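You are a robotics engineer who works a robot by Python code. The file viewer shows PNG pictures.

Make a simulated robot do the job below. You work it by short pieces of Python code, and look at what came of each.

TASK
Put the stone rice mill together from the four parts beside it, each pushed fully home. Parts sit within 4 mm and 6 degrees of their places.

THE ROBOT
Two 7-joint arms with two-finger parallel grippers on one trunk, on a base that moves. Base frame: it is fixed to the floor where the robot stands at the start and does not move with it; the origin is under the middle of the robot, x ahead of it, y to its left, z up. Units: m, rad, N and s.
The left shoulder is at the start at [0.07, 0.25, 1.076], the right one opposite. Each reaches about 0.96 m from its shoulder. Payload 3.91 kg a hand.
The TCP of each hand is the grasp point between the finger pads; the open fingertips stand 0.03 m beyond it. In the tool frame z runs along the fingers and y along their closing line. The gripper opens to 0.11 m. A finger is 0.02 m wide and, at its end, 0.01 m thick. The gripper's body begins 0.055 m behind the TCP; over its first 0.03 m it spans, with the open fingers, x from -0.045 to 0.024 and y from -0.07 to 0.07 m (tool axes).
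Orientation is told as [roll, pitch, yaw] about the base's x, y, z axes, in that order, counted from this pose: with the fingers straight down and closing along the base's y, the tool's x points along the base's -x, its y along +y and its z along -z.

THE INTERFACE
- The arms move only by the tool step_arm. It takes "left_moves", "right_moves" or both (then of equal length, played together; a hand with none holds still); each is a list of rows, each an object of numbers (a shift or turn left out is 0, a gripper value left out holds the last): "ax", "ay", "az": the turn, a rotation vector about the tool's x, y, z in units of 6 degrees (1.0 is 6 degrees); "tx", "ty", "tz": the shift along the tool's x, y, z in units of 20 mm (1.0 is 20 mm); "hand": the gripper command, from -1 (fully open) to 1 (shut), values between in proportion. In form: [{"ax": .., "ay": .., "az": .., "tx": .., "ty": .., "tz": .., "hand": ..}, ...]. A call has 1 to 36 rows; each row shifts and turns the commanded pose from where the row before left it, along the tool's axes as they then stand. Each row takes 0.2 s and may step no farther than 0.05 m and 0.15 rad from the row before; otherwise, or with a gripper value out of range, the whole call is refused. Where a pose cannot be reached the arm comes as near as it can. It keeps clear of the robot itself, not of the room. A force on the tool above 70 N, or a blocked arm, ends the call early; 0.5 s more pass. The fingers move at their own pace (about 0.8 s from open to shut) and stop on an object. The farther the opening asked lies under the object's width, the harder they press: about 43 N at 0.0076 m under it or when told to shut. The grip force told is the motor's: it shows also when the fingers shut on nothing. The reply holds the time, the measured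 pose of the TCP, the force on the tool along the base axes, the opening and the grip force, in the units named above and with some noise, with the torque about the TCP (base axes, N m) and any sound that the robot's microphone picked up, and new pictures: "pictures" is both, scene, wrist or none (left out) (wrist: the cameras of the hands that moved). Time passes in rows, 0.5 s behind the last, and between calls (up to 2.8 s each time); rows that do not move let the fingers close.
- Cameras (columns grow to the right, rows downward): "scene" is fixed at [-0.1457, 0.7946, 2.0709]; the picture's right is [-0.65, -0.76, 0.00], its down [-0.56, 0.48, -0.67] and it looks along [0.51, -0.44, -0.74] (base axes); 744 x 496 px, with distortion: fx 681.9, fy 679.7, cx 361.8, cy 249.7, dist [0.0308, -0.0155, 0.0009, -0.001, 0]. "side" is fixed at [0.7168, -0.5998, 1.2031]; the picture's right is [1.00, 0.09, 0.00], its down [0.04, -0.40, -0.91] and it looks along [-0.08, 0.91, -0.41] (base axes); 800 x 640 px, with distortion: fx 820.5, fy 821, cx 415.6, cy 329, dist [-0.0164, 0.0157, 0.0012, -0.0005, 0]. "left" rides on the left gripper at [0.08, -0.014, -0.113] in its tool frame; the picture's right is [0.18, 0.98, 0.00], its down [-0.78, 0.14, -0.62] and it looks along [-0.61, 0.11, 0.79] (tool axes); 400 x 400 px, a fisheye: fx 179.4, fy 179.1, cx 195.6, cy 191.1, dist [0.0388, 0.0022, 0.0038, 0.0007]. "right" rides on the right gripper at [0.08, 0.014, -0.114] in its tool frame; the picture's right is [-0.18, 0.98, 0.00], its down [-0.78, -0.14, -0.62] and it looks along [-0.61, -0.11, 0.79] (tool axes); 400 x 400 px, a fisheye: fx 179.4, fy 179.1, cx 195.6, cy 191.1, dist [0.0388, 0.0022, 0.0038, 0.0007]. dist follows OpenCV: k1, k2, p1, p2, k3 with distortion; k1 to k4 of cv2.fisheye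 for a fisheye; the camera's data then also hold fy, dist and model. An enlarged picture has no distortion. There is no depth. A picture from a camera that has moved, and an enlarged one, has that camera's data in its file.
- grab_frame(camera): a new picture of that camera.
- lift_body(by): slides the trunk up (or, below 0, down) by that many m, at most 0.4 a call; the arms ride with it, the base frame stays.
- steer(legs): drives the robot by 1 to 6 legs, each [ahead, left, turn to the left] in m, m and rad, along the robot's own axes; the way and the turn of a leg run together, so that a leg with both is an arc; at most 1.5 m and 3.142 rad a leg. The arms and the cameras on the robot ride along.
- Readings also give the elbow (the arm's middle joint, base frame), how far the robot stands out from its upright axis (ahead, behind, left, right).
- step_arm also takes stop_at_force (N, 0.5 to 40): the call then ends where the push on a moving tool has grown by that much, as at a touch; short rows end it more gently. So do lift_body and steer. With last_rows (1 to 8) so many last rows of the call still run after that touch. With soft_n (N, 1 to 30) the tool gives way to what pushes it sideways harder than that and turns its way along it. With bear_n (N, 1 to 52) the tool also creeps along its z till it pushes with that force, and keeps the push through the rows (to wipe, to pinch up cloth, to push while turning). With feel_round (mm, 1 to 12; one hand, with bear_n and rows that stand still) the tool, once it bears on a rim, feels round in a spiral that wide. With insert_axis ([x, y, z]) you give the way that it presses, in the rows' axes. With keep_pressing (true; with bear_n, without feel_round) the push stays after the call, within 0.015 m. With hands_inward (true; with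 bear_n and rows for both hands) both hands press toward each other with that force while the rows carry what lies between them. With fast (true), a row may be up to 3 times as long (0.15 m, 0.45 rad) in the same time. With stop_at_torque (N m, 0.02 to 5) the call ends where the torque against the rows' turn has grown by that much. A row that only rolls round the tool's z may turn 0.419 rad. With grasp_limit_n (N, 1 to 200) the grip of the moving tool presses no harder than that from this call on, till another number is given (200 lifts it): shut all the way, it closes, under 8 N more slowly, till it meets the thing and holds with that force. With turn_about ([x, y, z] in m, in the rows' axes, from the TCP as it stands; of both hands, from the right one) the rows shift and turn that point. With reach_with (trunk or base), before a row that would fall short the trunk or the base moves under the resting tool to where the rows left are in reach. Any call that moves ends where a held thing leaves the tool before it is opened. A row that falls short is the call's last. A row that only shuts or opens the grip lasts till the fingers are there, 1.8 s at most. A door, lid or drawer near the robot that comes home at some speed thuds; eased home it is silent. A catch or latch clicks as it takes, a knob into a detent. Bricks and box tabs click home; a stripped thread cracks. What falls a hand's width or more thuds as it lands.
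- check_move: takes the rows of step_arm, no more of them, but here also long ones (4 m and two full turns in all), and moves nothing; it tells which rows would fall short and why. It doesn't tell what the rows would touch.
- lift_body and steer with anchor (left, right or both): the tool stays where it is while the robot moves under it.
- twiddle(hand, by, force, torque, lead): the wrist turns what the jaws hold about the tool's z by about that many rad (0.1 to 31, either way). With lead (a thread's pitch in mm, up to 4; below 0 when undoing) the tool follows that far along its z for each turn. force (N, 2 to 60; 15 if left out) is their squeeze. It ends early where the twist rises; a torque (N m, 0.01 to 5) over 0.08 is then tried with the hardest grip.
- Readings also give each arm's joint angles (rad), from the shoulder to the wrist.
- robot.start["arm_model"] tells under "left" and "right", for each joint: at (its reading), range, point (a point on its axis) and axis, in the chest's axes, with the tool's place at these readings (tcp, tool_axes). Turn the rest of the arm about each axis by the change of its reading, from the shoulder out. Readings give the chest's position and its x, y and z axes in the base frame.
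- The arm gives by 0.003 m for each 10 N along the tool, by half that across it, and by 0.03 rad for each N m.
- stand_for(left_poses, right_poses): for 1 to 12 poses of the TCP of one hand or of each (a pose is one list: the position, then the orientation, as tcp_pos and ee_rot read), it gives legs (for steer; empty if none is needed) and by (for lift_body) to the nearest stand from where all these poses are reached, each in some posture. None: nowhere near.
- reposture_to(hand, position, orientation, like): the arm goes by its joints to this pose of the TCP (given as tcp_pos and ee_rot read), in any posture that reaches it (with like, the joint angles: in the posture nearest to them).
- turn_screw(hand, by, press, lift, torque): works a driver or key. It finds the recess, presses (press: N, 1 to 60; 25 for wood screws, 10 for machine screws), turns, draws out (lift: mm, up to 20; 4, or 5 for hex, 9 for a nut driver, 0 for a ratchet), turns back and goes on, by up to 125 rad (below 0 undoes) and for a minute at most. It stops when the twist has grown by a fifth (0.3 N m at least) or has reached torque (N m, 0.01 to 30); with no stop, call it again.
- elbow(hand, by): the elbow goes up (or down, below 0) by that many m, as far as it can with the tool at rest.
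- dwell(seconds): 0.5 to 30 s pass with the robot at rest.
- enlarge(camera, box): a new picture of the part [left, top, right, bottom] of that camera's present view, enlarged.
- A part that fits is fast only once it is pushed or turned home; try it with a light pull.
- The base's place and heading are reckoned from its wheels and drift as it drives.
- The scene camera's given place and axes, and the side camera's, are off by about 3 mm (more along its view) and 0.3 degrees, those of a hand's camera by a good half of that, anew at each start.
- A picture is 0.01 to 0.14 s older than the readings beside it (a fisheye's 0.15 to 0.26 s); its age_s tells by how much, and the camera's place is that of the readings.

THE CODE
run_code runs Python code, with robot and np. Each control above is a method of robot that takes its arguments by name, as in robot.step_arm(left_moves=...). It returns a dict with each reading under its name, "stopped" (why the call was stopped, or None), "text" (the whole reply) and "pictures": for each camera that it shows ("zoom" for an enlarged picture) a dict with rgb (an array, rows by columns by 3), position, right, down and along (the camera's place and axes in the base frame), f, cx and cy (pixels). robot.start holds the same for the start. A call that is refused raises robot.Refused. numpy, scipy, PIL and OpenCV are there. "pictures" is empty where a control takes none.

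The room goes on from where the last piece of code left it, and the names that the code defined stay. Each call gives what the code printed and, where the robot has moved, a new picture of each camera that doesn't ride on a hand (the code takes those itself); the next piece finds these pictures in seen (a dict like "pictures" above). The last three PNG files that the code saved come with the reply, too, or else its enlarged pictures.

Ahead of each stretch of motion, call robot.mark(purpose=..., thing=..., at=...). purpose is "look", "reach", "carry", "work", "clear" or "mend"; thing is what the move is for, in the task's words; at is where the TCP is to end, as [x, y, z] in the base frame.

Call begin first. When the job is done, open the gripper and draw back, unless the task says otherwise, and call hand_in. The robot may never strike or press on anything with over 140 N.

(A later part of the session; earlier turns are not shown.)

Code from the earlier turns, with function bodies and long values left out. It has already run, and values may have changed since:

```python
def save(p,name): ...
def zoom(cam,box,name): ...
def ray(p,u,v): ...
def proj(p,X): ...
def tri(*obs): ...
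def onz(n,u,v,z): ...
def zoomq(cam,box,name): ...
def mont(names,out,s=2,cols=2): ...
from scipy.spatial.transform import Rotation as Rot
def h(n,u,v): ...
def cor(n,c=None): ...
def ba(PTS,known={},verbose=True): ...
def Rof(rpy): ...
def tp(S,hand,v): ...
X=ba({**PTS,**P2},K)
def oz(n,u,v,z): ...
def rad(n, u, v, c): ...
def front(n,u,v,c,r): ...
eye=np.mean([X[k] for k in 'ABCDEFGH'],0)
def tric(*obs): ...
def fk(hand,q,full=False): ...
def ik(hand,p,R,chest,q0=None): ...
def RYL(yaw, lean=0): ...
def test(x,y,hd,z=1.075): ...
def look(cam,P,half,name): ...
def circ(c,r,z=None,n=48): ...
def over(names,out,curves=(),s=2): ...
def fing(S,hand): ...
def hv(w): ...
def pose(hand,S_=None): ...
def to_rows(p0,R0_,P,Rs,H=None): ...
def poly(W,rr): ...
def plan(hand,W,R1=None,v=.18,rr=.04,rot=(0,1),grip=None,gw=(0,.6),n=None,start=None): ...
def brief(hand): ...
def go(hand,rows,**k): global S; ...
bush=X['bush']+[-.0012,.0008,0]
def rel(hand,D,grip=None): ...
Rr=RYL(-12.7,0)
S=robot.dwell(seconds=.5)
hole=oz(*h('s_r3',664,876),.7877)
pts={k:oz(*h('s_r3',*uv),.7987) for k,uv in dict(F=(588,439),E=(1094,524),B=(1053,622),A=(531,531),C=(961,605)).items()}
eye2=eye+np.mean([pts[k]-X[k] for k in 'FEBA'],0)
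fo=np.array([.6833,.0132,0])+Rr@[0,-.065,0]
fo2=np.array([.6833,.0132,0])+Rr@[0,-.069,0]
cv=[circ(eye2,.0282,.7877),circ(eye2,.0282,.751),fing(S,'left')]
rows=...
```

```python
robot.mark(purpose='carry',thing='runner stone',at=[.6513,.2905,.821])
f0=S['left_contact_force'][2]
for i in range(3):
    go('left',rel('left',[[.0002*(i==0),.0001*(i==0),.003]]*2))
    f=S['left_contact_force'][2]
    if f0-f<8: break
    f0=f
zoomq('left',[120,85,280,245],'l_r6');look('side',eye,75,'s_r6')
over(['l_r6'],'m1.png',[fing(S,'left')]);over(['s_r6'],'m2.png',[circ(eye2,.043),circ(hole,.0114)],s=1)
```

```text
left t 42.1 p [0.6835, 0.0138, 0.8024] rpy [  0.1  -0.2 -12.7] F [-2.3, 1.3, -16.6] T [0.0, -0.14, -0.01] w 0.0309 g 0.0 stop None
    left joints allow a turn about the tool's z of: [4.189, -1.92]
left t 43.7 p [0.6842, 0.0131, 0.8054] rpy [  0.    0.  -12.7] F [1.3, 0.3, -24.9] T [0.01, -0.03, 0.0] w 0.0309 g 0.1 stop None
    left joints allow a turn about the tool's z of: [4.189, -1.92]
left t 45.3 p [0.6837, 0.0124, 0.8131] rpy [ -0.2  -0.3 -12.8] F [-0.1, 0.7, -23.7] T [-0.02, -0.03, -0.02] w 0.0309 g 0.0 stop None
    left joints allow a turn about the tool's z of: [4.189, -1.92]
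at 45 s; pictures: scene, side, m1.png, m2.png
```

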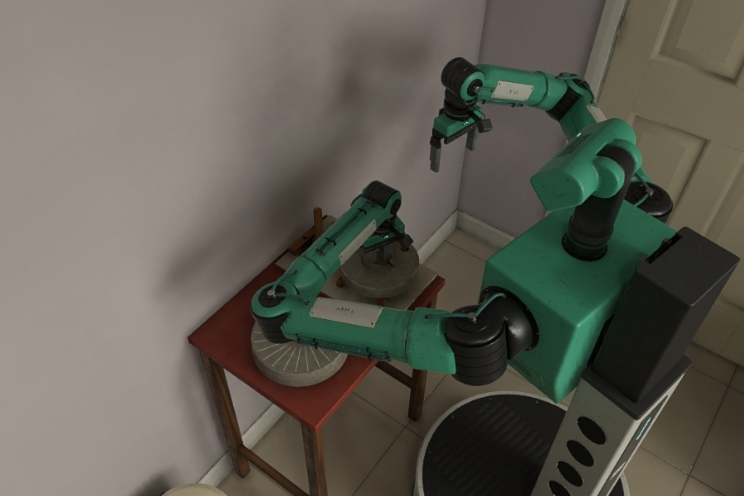

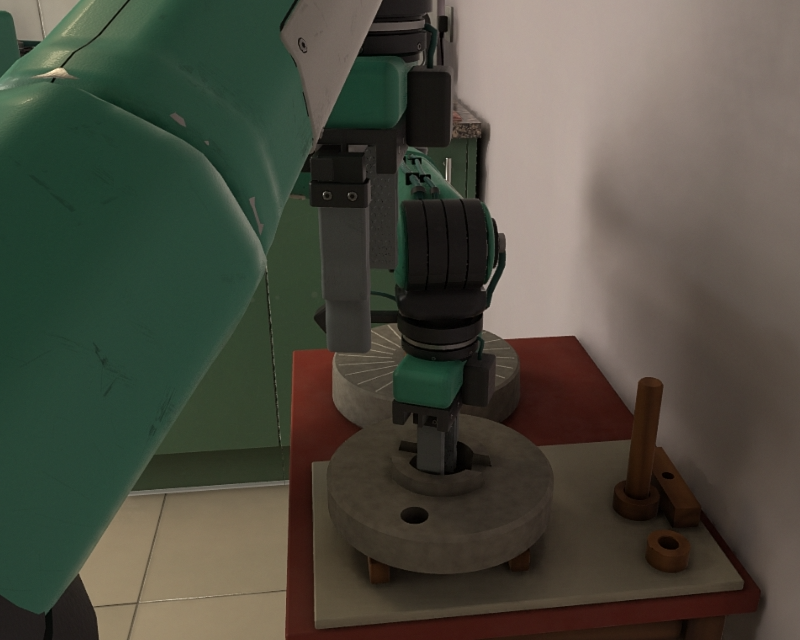

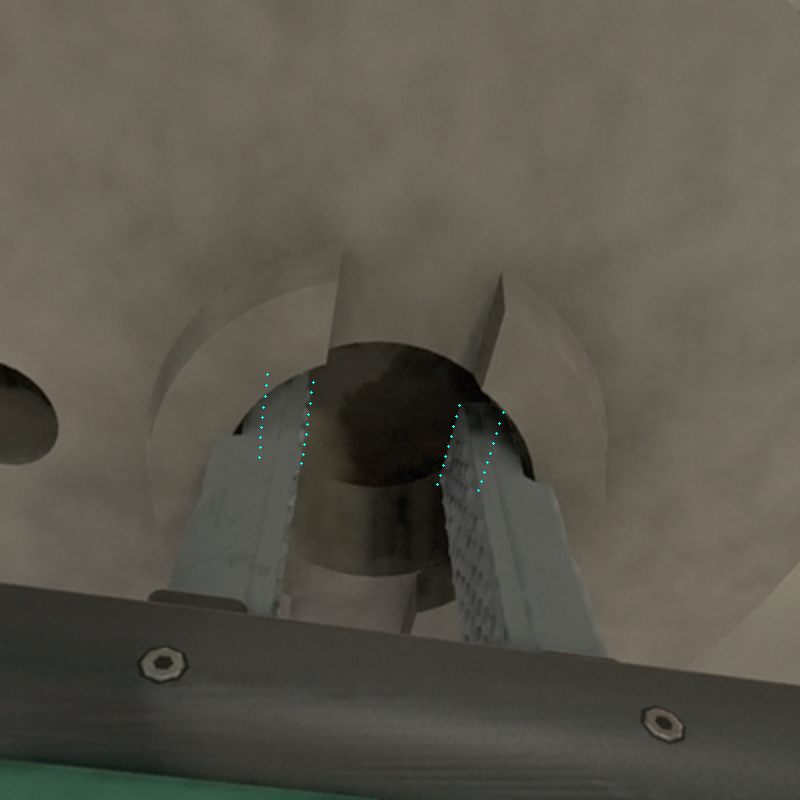

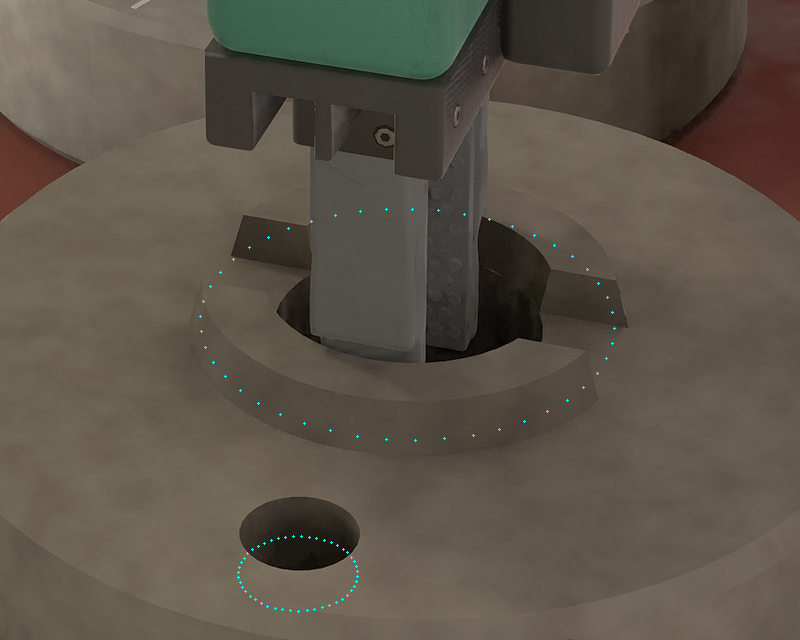

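```python
look('scene',bush+[0,0,.022],25,'c_p12');look('left',bush+[0,0,.03],25,'l_p12');look('right',bush+[0,0,.03],20,'r_p12')
cv=[circ(X['bush'],.0033,.835,12),circ(X['bush'],.008,.802,20)]
over(['c_p12'],'m1.png',cv,s=1);over(['l_p12','r_p12'],'m2.png',cv)
p,R=pose('left')
tb=np.array([.6511,.2900,0])
rows=plan('left',[[p[0],p[1]+.005,.908],tb+[0,0,.908],tb+[0,0,.850]],R,v=.1,rr=[.085,.02])
print(len(rows),robot.check_move(left_moves=rows)['text'])
```

```text
22 every row is in reach
at 49 s; pictures: scene, side, m1.png, m2.png
```

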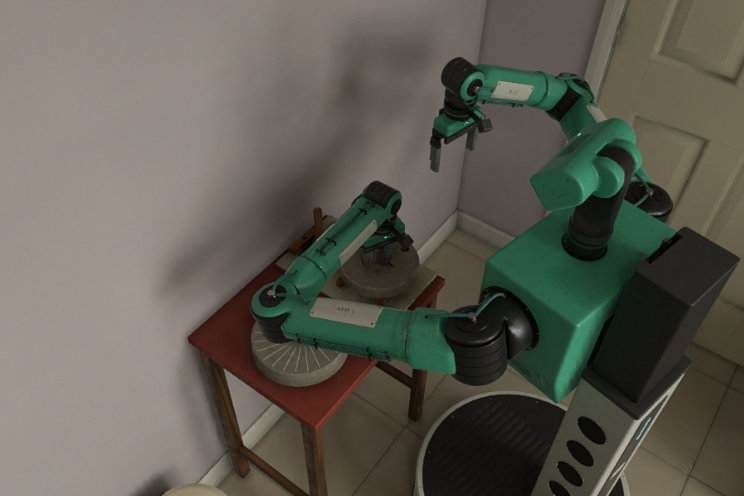

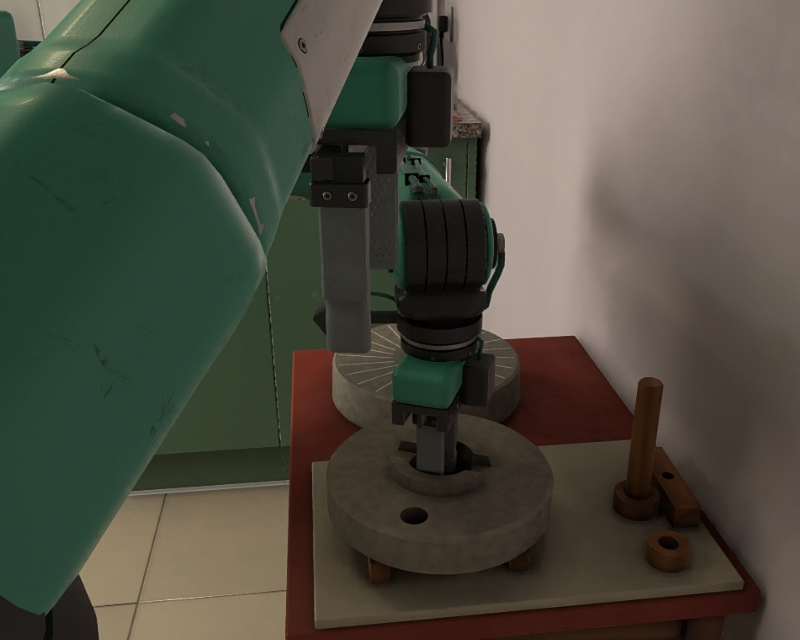

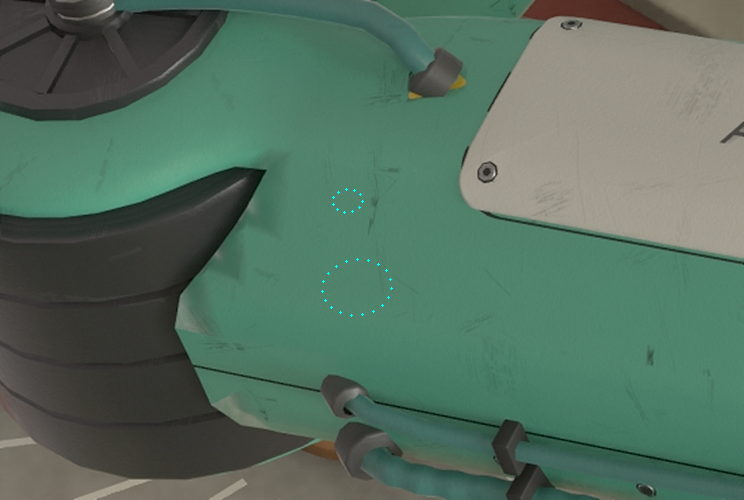

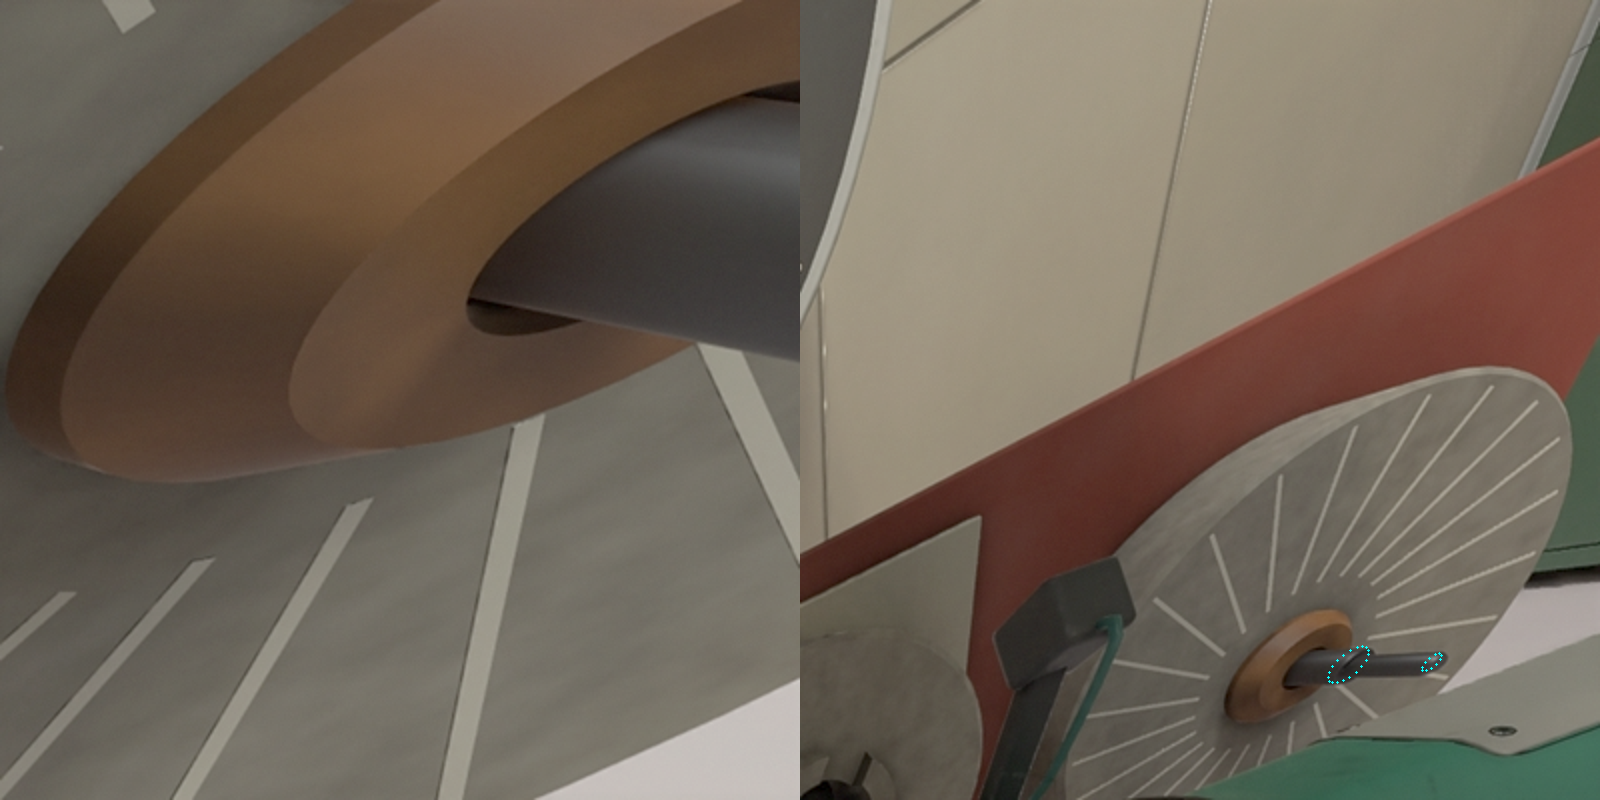

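```python
go('left',rows)
zoomq('left',[120,85,280,245],'l_r7');look('side',bush+[0,0,.03],95,'s_r7')
cv=[circ(X['bush'],.0033,.835,12),circ(X['bush'],.008,.802,20),circ(X['bush'],.02),fing(S,'left')]
p,R=pose('left')
over(['l_r7'],'m1.png',cv);over(['s_r7'],'m2.png',[circ(X['bush'],.043,p[2]-.0037),circ(X['bush'],.1,p[2]-.0185,90)],s=2)
```

```text
left t 56.3 p [0.6505, 0.2906, 0.8486] rpy [  0.1  -0.1 -12.7] F [-0.6, 0.6, -24.4] T [-0.05, 0.02, 0.01] w 0.031 g 0.1 stop None
    left joints allow a turn about the tool's z of: [3.491, -2.269]
at 56 s; pictures: scene, side, m1.png, m2.png
```

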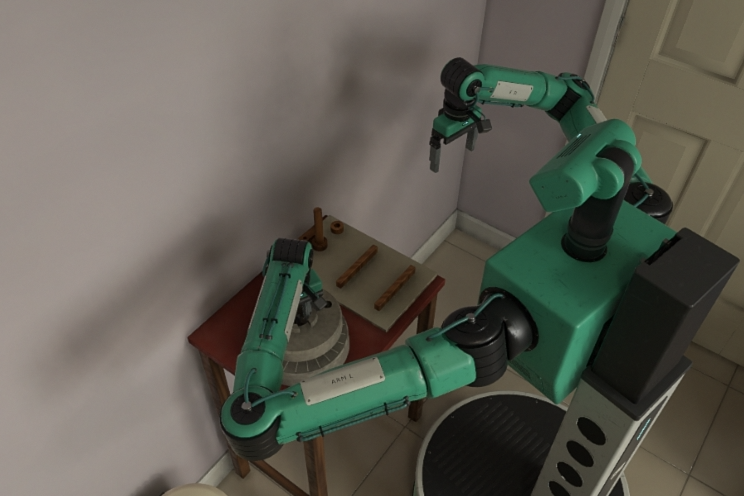

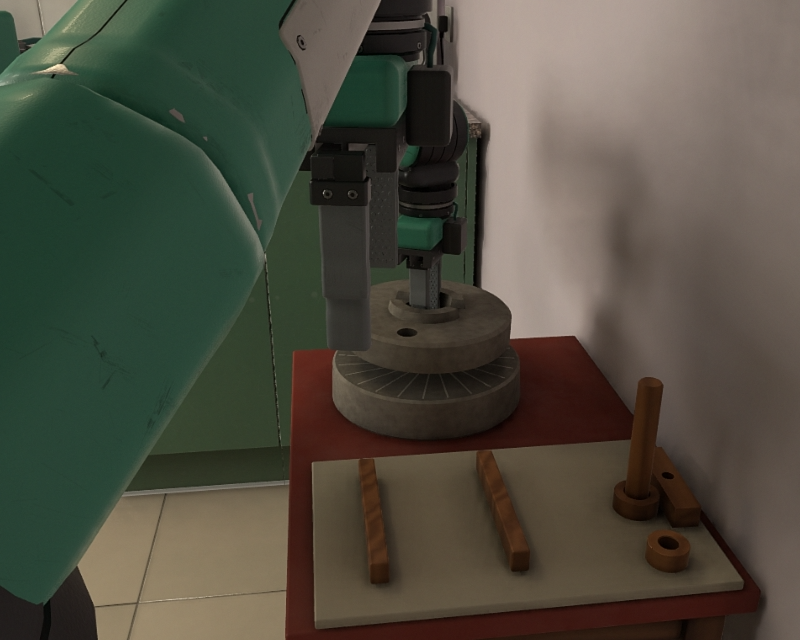

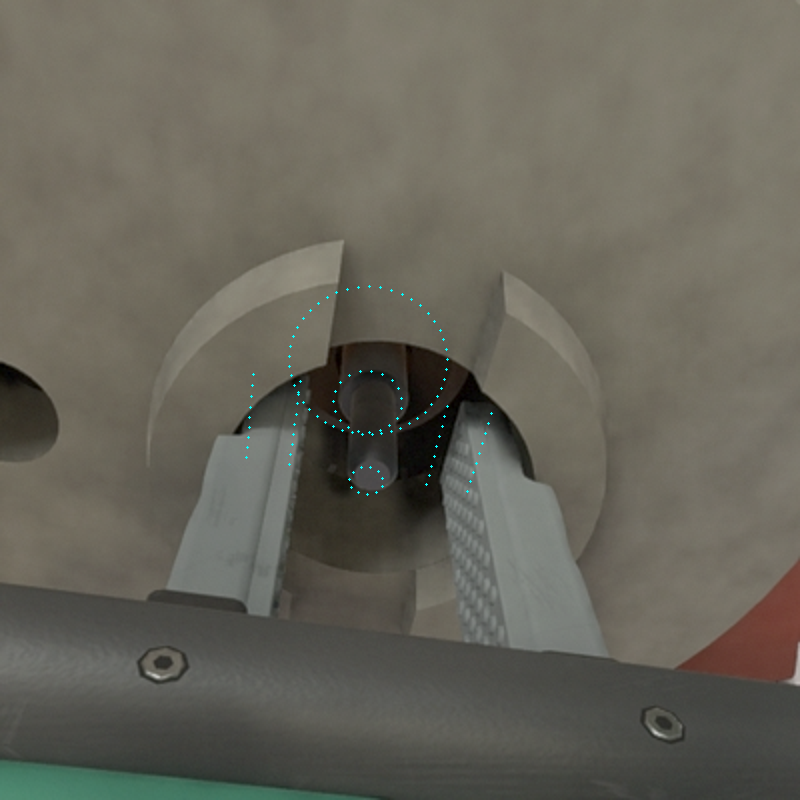

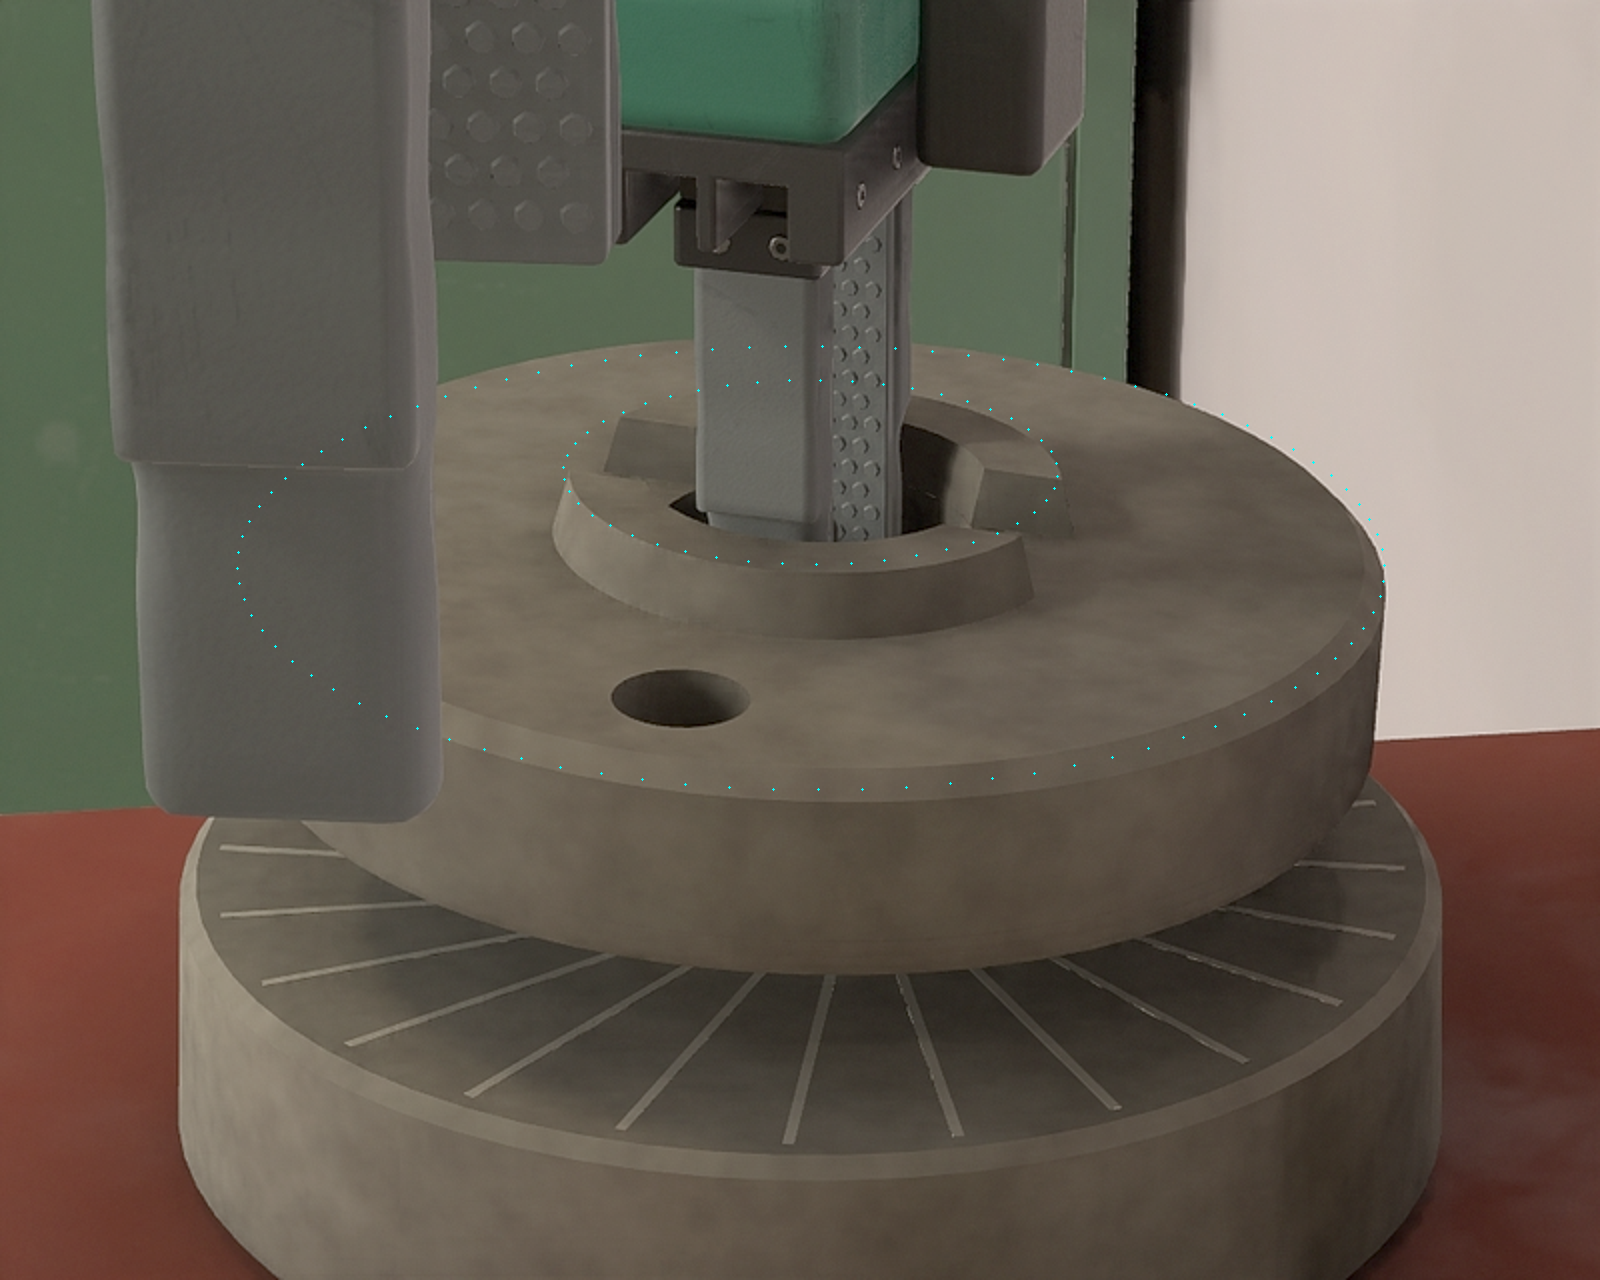

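```python
go('left',rel('left',[[0,0,-.004]]*6+[[0,0,-.003]]*5))
zoomq('left',[120,85,280,245],'l_r8');look('side',bush+[0,0,.01],95,'s_r8')
cv=[circ(X['bush'],.0033,.835,12),circ(X['bush'],.008,.802,20),circ(X['bush'],.02),fing(S,'left')]
over(['l_r8'],'m1.png',cv);over(['s_r8'],'m2.png',[circ(X['bush'],.043,.8172),circ(X['bush'],.1,.8028,90)],s=2)
```

```text
left t 61.9 p [0.651, 0.2924, 0.8201] rpy [  0.   -0.7 -12.8] F [-6.3, 0.9, 3.0] T [-0.19, 0.0, -0.06] w 0.0312 g 0.1 stop None
    left joints allow a turn about the tool's z of: [3.665, -2.269]
at 62 s; pictures: scene, side, m1.png, m2.png
```

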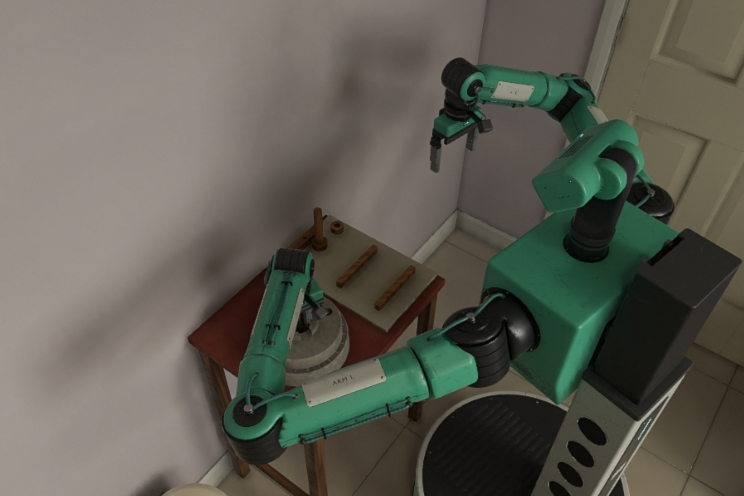

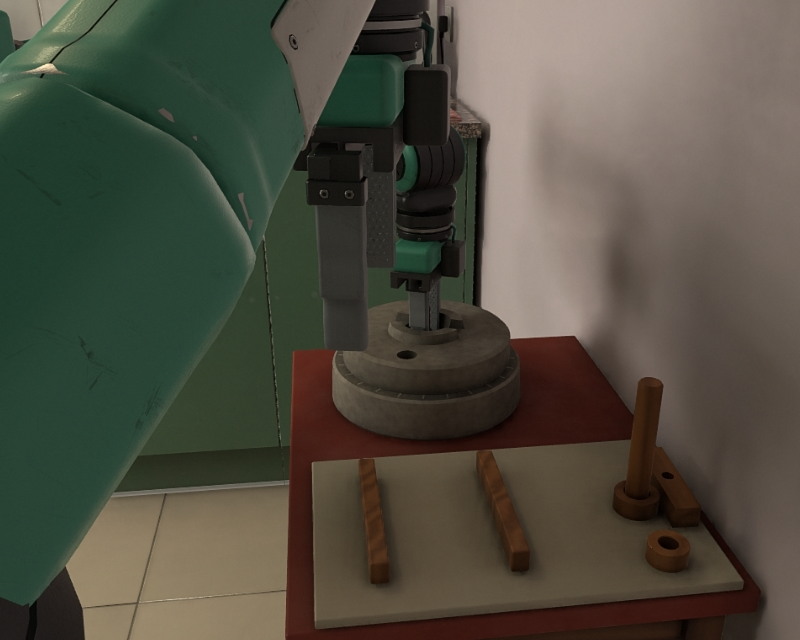

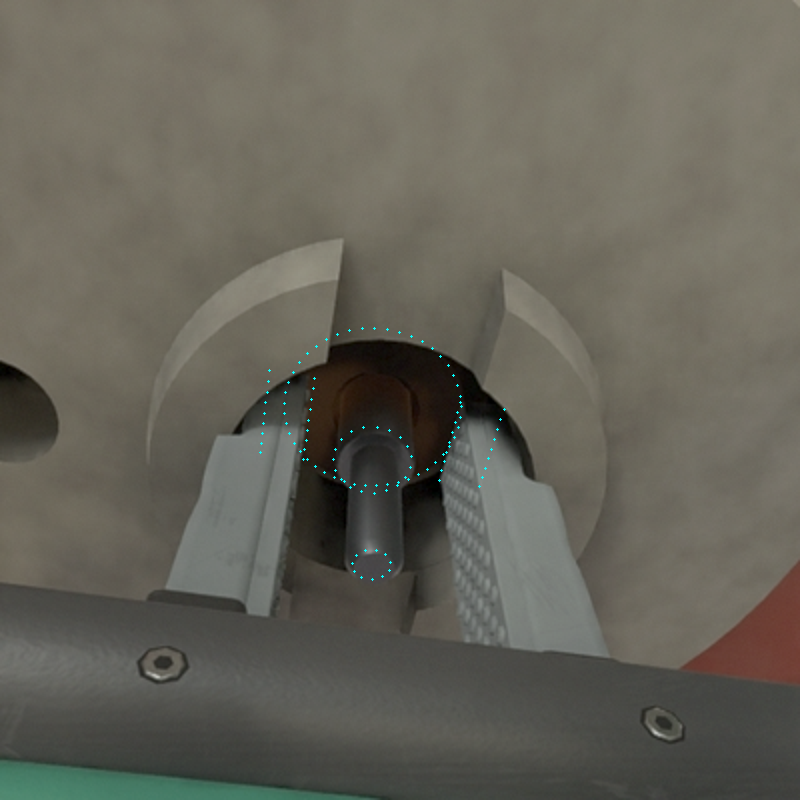

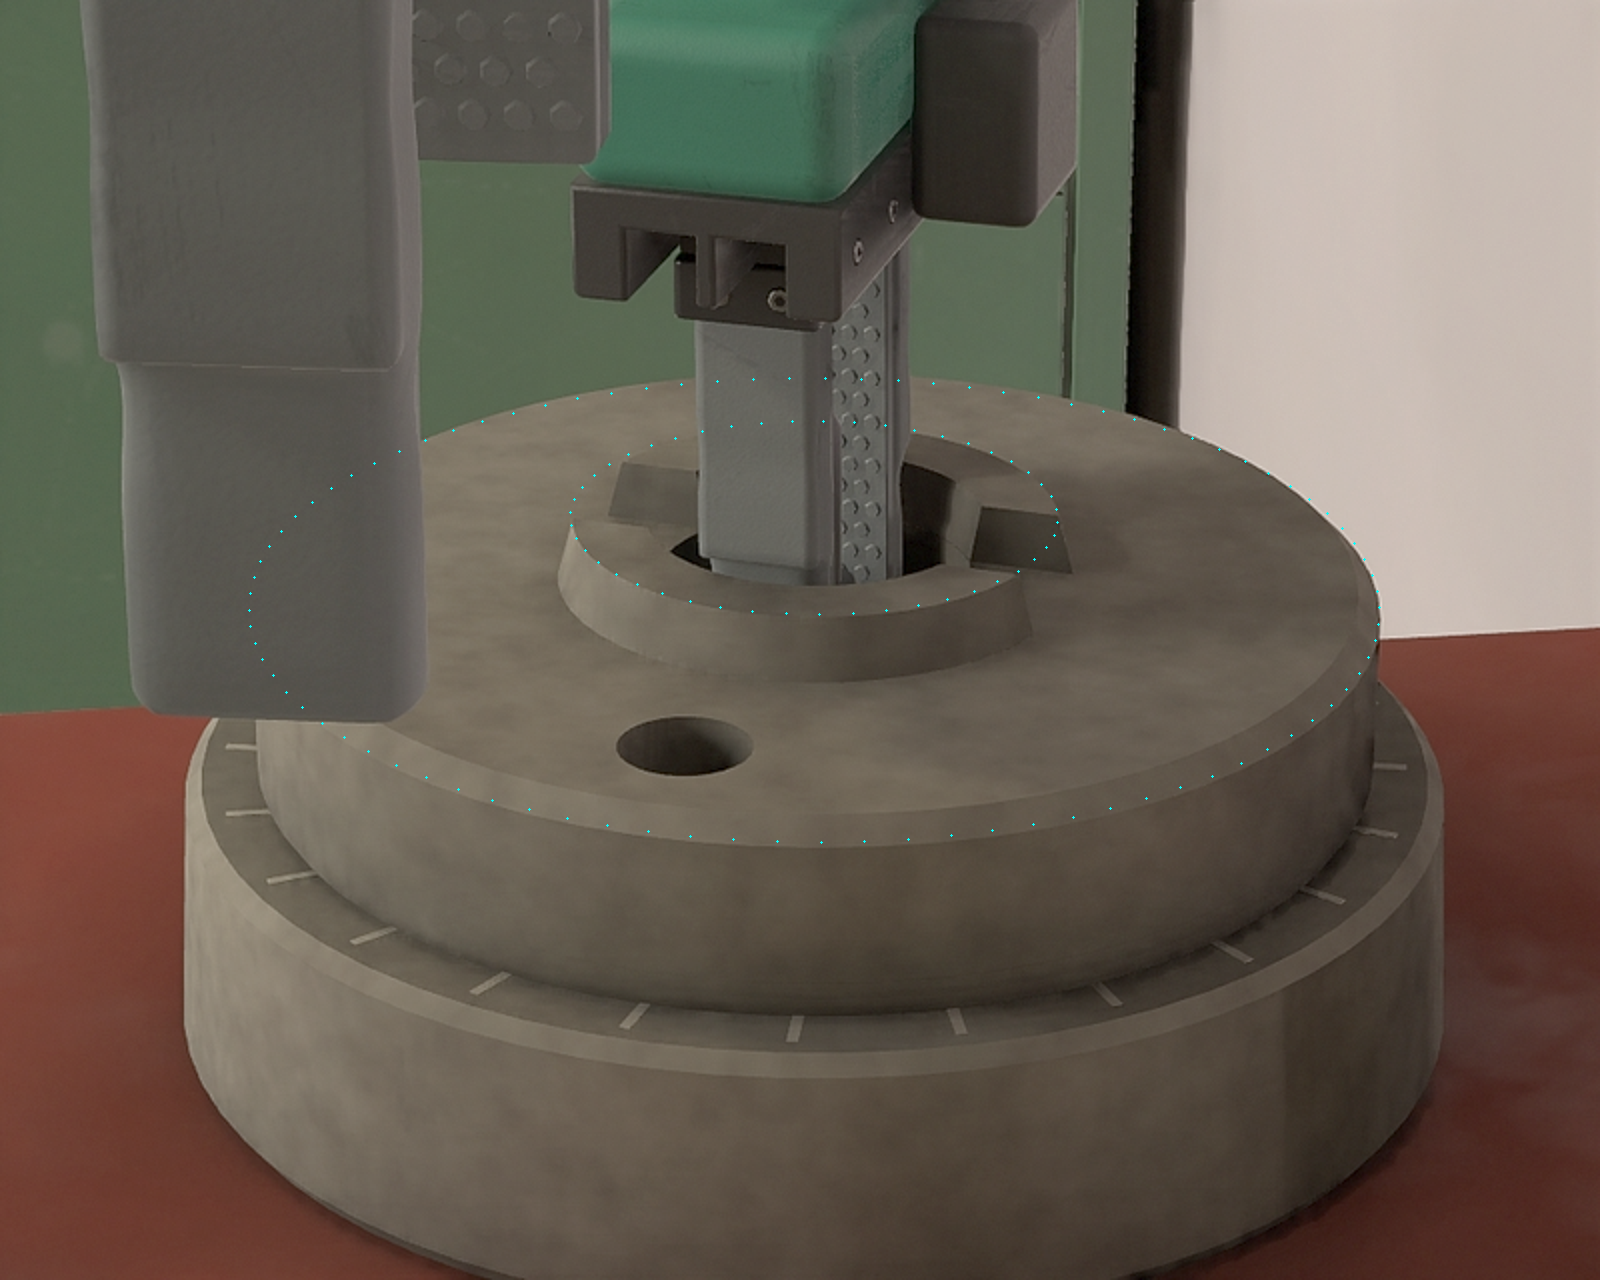

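```python
robot.mark(purpose='work',thing='runner stone',at=[.651,.291,.82])
go('left',rel('left',[[-.0006,0,-.004],[-.0006,0,-.003]]))
robot.mark(purpose='clear',thing='runner stone',at=[.651,.291,.89])
rows=rel('left',[[0,0,.004],[0,0,.004]])+[dict(hand=hv(.024))]+rel('left',[[0,0,.005],[0,0,.012],[0,0,.02],[0,0,.02],[0,0,.013]])
go('left',rows)
Rh=RYL(12,10)
han=np.array([.869,.060,.845])+[-.0008,.0005,0]
g_han=han-.010*Rh[:,2]
rows=plan('right',[g_han+[-.004,-.003,.13],g_han+[0,0,.052]],Rh,v=.2,rr=.06,rot=(0,.6),grip=.045)
print(len(rows),robot.check_move(right_moves=rows)['text'])
if S['stopped'] is None and abs(S['left_contact_force'][2])<3:
    robot.mark(purpose='reach',thing='handle',at=g_han.round(4).tolist())
    go('right',rows);print(g_han,S['right_joint angles'],S['right_elbow'])
    look('right',han,50,'r_h1');look('scene',han,35,'c_h1');look('left',bush+[0,0,.03],60,'l_r9')
    cv=[circ(han,.009,.8652,24),circ(han,.021,.747),fing(S,'right')]
    over(['r_h1'],'m1.png',cv);over(['c_h1'],'m2.png',cv,s=1)
    over(['l_r9'],'m3.png',[circ(X['bush'],.0033,.835,12),circ(X['bush'],.008,.802,20),circ(X['bush'],.043,.8168),circ(X['bush'],.03,.8168),fing(S,'left')])
```

```text
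left t 63.5 p [0.651, 0.2924, 0.8201] rpy [  0.   -0.7 -12.8] F [-3.4, 4.1, 17.2] T [-0.13, 0.17, -0.03] w 0.0312 g 0.0 stop None
    left joints allow a turn about the tool's z of: [3.665, -2.269]
left t 66.3 p [0.6485, 0.2886, 0.8887] rpy [ -0.1  -0.2 -12.8] F [0.1, -0.4, -0.7] T [0.0, 0.01, -0.01] w 0.0239 g 0.0 stop None
    left joints allow a turn about the tool's z of: [3.665, -2.269]
12 every row is in reach
right t 69.8 p [0.8666, 0.0591, 0.906] rpy [ -0.1 -10.1  11.9] F [0.0, 1.1, 0.1] T [-0.01, -0.02, 0.0] w 0.0447 g 0.0 stop None
    right joints allow a turn about the tool's z of: [5.236, -0.698]
[0.86650146 0.06013897 0.85484808] [1.609, -0.065, -1.56, 1.009, -1.681, 1.482, -2.271] [0.638, -0.2632, 1.0886]
at 70 s; pictures: scene, side, m1.png, m2.png, m3.png
```

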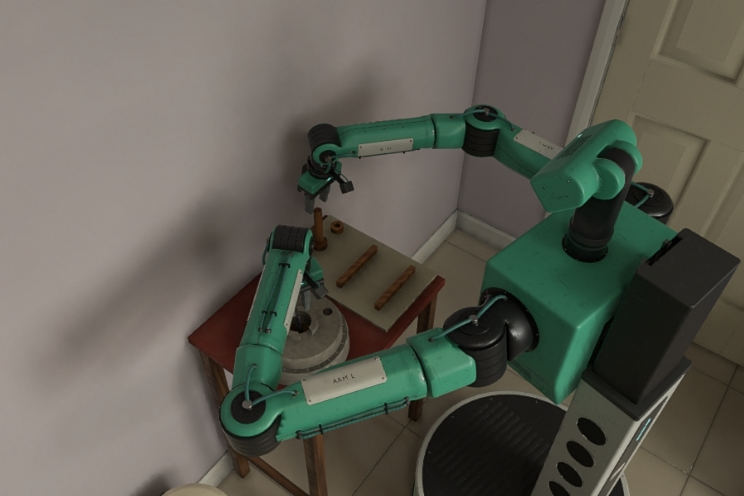

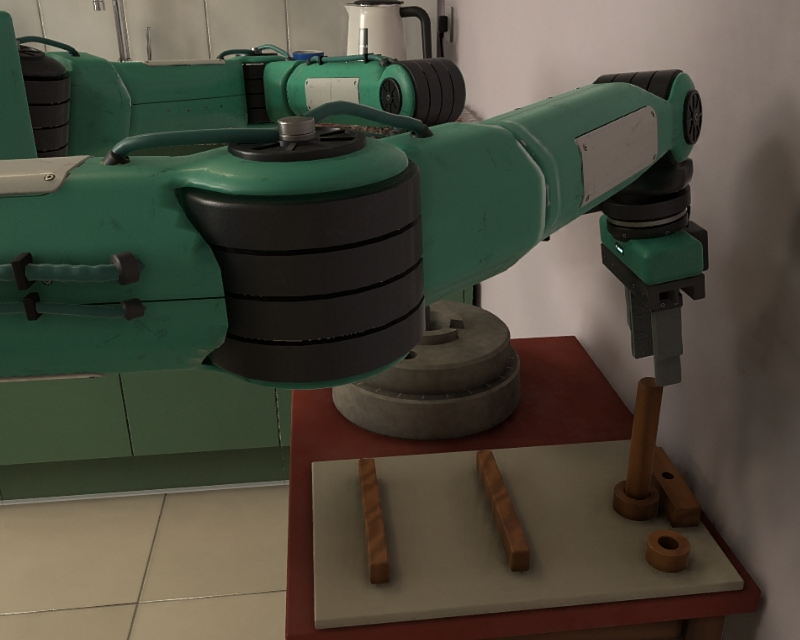

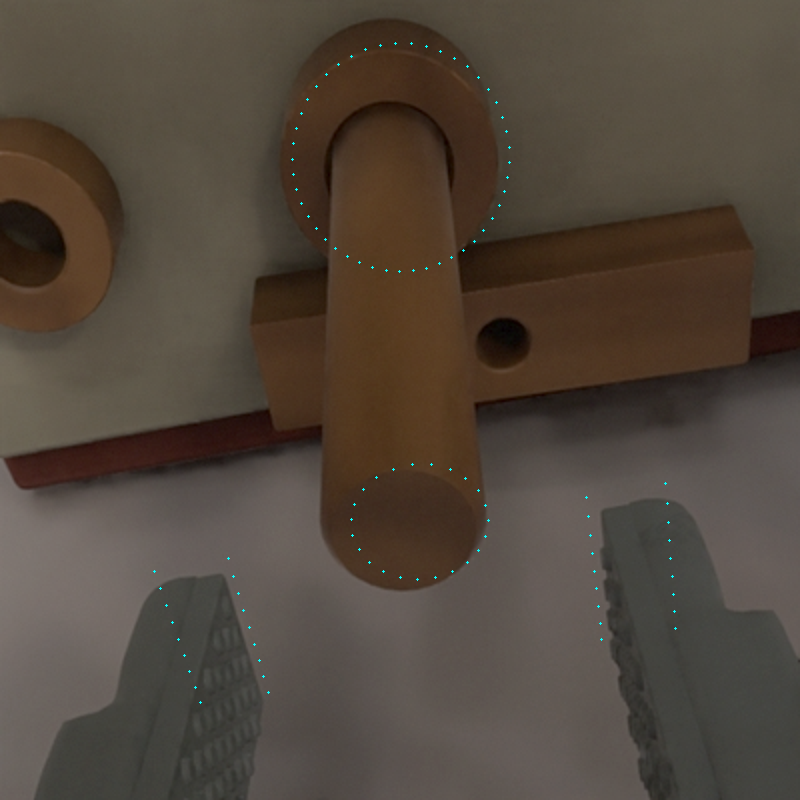

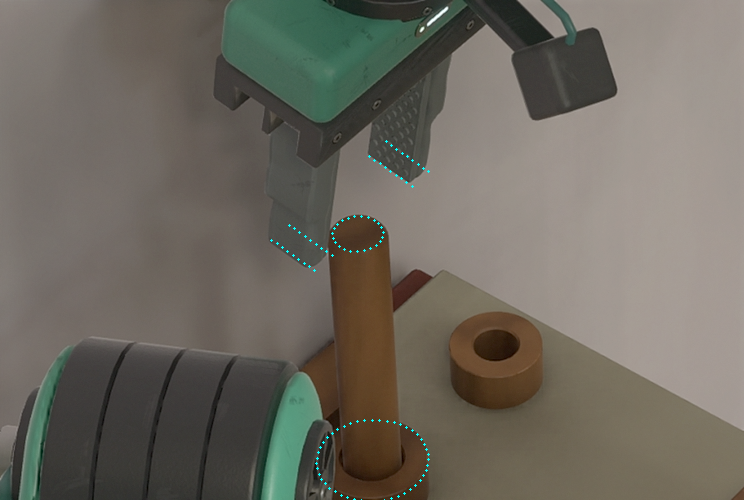

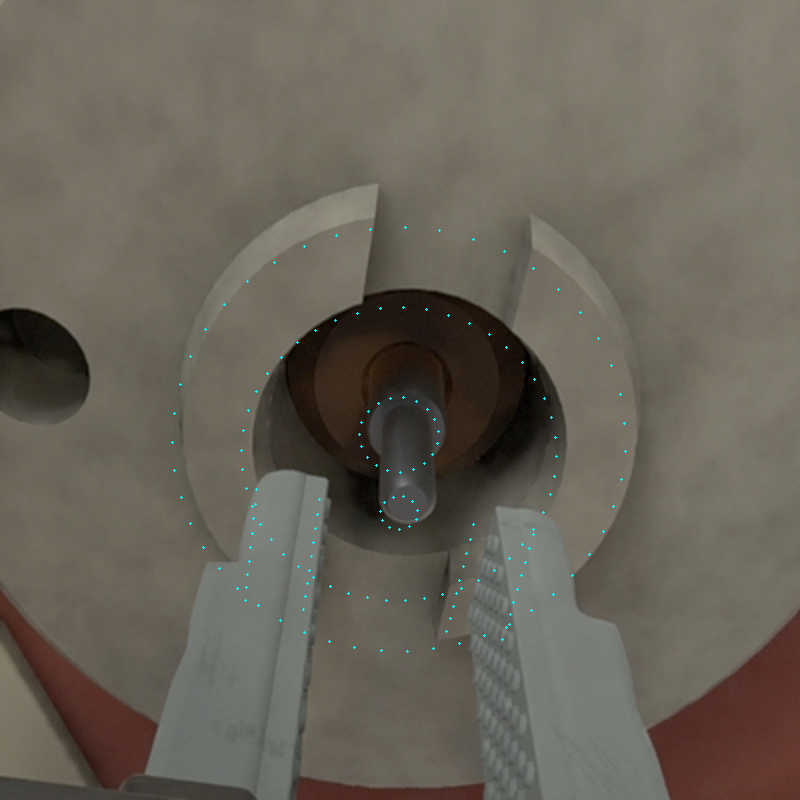

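```python
S_r9=dict(S)
p,R=pose('right')
rows=plan('right',[p+[-.0008,-.0018,-.051]],v=.09)+[dict(hand=1.0)]
go('right',rows)
look('right',han+[0,0,-.03],55,'r_h2');look('side',han+[0,0,-.04],90,'s_h2')
cv=[circ(han,.009,.8652,24),circ(han,.021,.747),fing(S,'right')]
over(['r_h2'],'m1.png',cv);over(['s_h2'],'m2.png',cv,s=1)
```

```text
right t 71.6 p [0.8664, 0.0568, 0.8569] rpy [ -0.2 -10.   11.9] F [-1.0, -0.1, -0.5] T [-0.02, 0.03, 0.01] w 0.0207 g 43.0 stop None
    right joints allow a turn about the tool's z of: [5.411, -0.698]
at 72 s; pictures: scene, side, m1.png, m2.png
```

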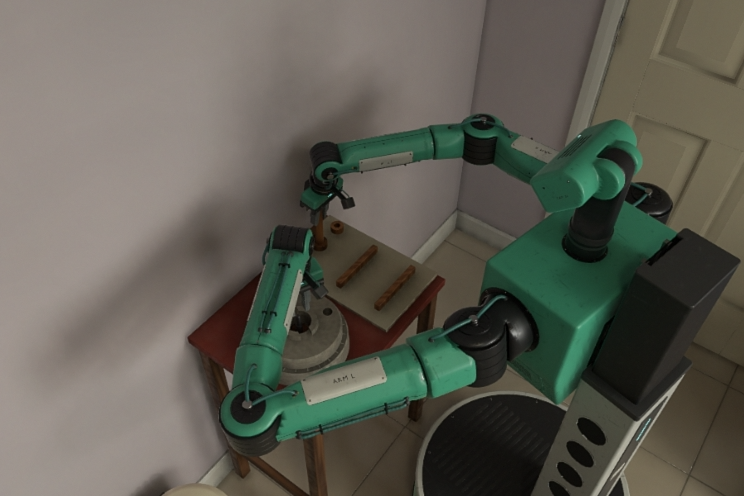

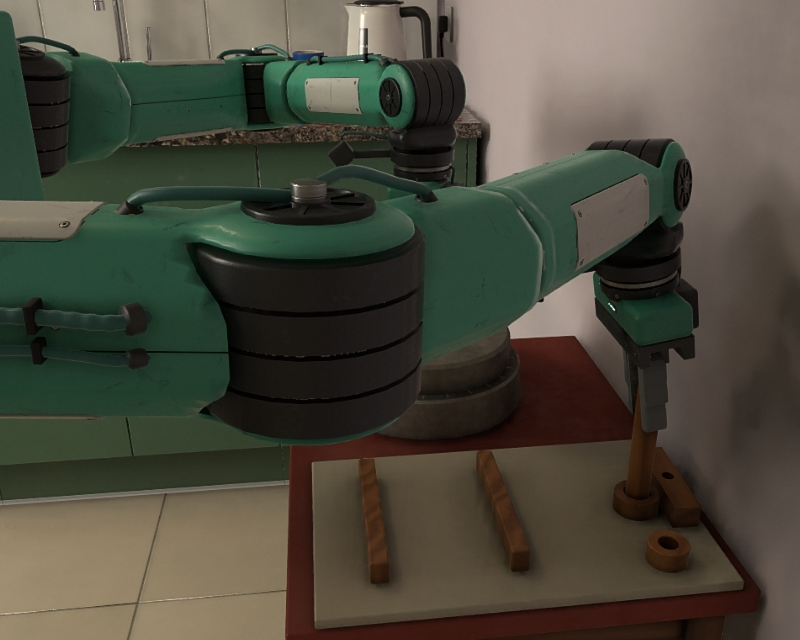

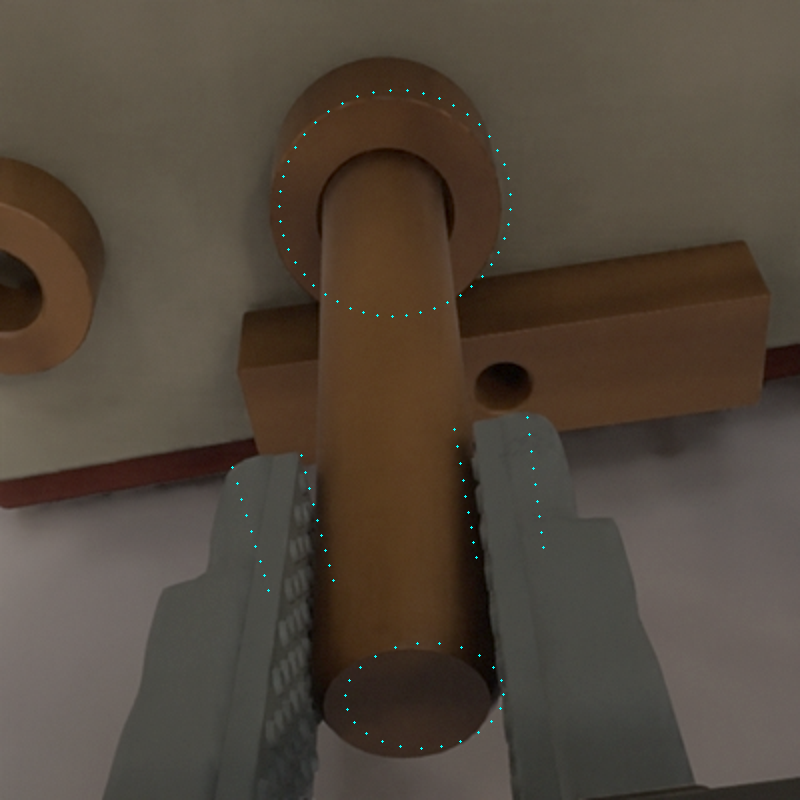

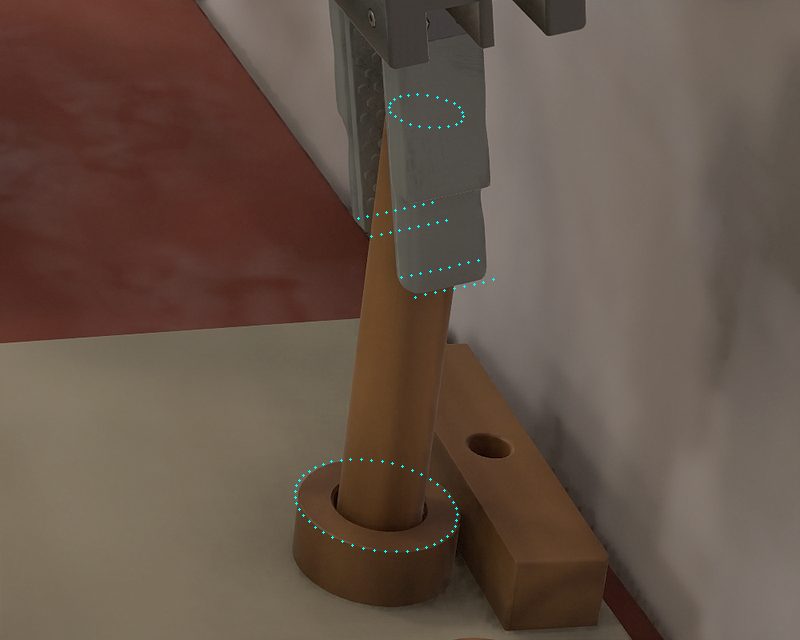

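```python
Hpick=pose('right')
Rb=RYL(9.7,15)
barc=np.array([.9017,.0842,.7435])
g_bar=barc-.0217*Rb[:,2];print(g_bar)
p,R=pose('right')
rr=plan('right',[p+[0,0,.085],[.575,-.10,.96]],RYL(20,10),v=.2,rr=.05,rot=(.4,1))
lr=plan('left',[g_bar+[-.006,.003,.125],g_bar+[0,0,.028]],Rb,v=.18,rr=.06,rot=(.0,.6),grip=.11,gw=(0.0,1))
lr=[{}]*4+lr
rr=rr+[{}]*(len(lr)-len(rr))
def sim(hand,rows):
    p,R=pose(hand);o=[]
    for r in rows:
        p=p+R@np.array([r.get(k,0) for k in('tx','ty','tz')])*.02;R=R@Rot.from_rotvec(np.radians(6)*np.array([r.get(k,0) for k in('ax','ay','az')])).as_matrix();o.append(p)
    return np.array(o)
a,b=sim('left',lr),sim('right',rr)
print(np.c_[a,b,np.linalg.norm((a-b)[:,:2],axis=1)].round(3))
lr=[r or dict(tx=0.) for r in lr];rr=[r or dict(tx=0.) for r in rr]
print(robot.check_move(left_moves=lr,right_moves=rr)['text'])
```

```text
[0.89616392 0.0832537  0.76446059]
[[ 0.648  0.289  0.888  0.866  0.057  0.87   0.318]
 [ 0.648  0.289  0.888  0.866  0.057  0.897  0.318]
 [ 0.648  0.289  0.888  0.853  0.05   0.933  0.315]
 [ 0.648  0.289  0.888  0.82   0.032  0.945  0.309]
 [ 0.657  0.281  0.889  0.785  0.013  0.947  0.297]
 [ 0.676  0.266  0.889  0.75  -0.006  0.949  0.282]
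 [ 0.703  0.243  0.889  0.715 -0.025  0.951  0.268]
 [ 0.73   0.22   0.889  0.68  -0.043  0.953  0.268]
 [ 0.758  0.197  0.889  0.645 -0.062  0.956  0.283]
 [ 0.785  0.174  0.889  0.61  -0.081  0.958  0.31 ]
 [ 0.812  0.152  0.889  0.587 -0.094  0.959  0.333]
 [ 0.839  0.129  0.889  0.575 -0.1    0.96   0.35 ]
 [ 0.866  0.106  0.885  0.575 -0.1    0.96   0.357]
 [ 0.887  0.09   0.862  0.575 -0.1    0.96   0.365]
 [ 0.894  0.084  0.828  0.575 -0.1    0.96   0.368]
 [ 0.895  0.084  0.804  0.575 -0.1    0.96   0.369]
 [ 0.896  0.083  0.792  0.575 -0.1    0.96   0.37 ]]
every row is in reach
at 72 s; pictures: scene, side
```

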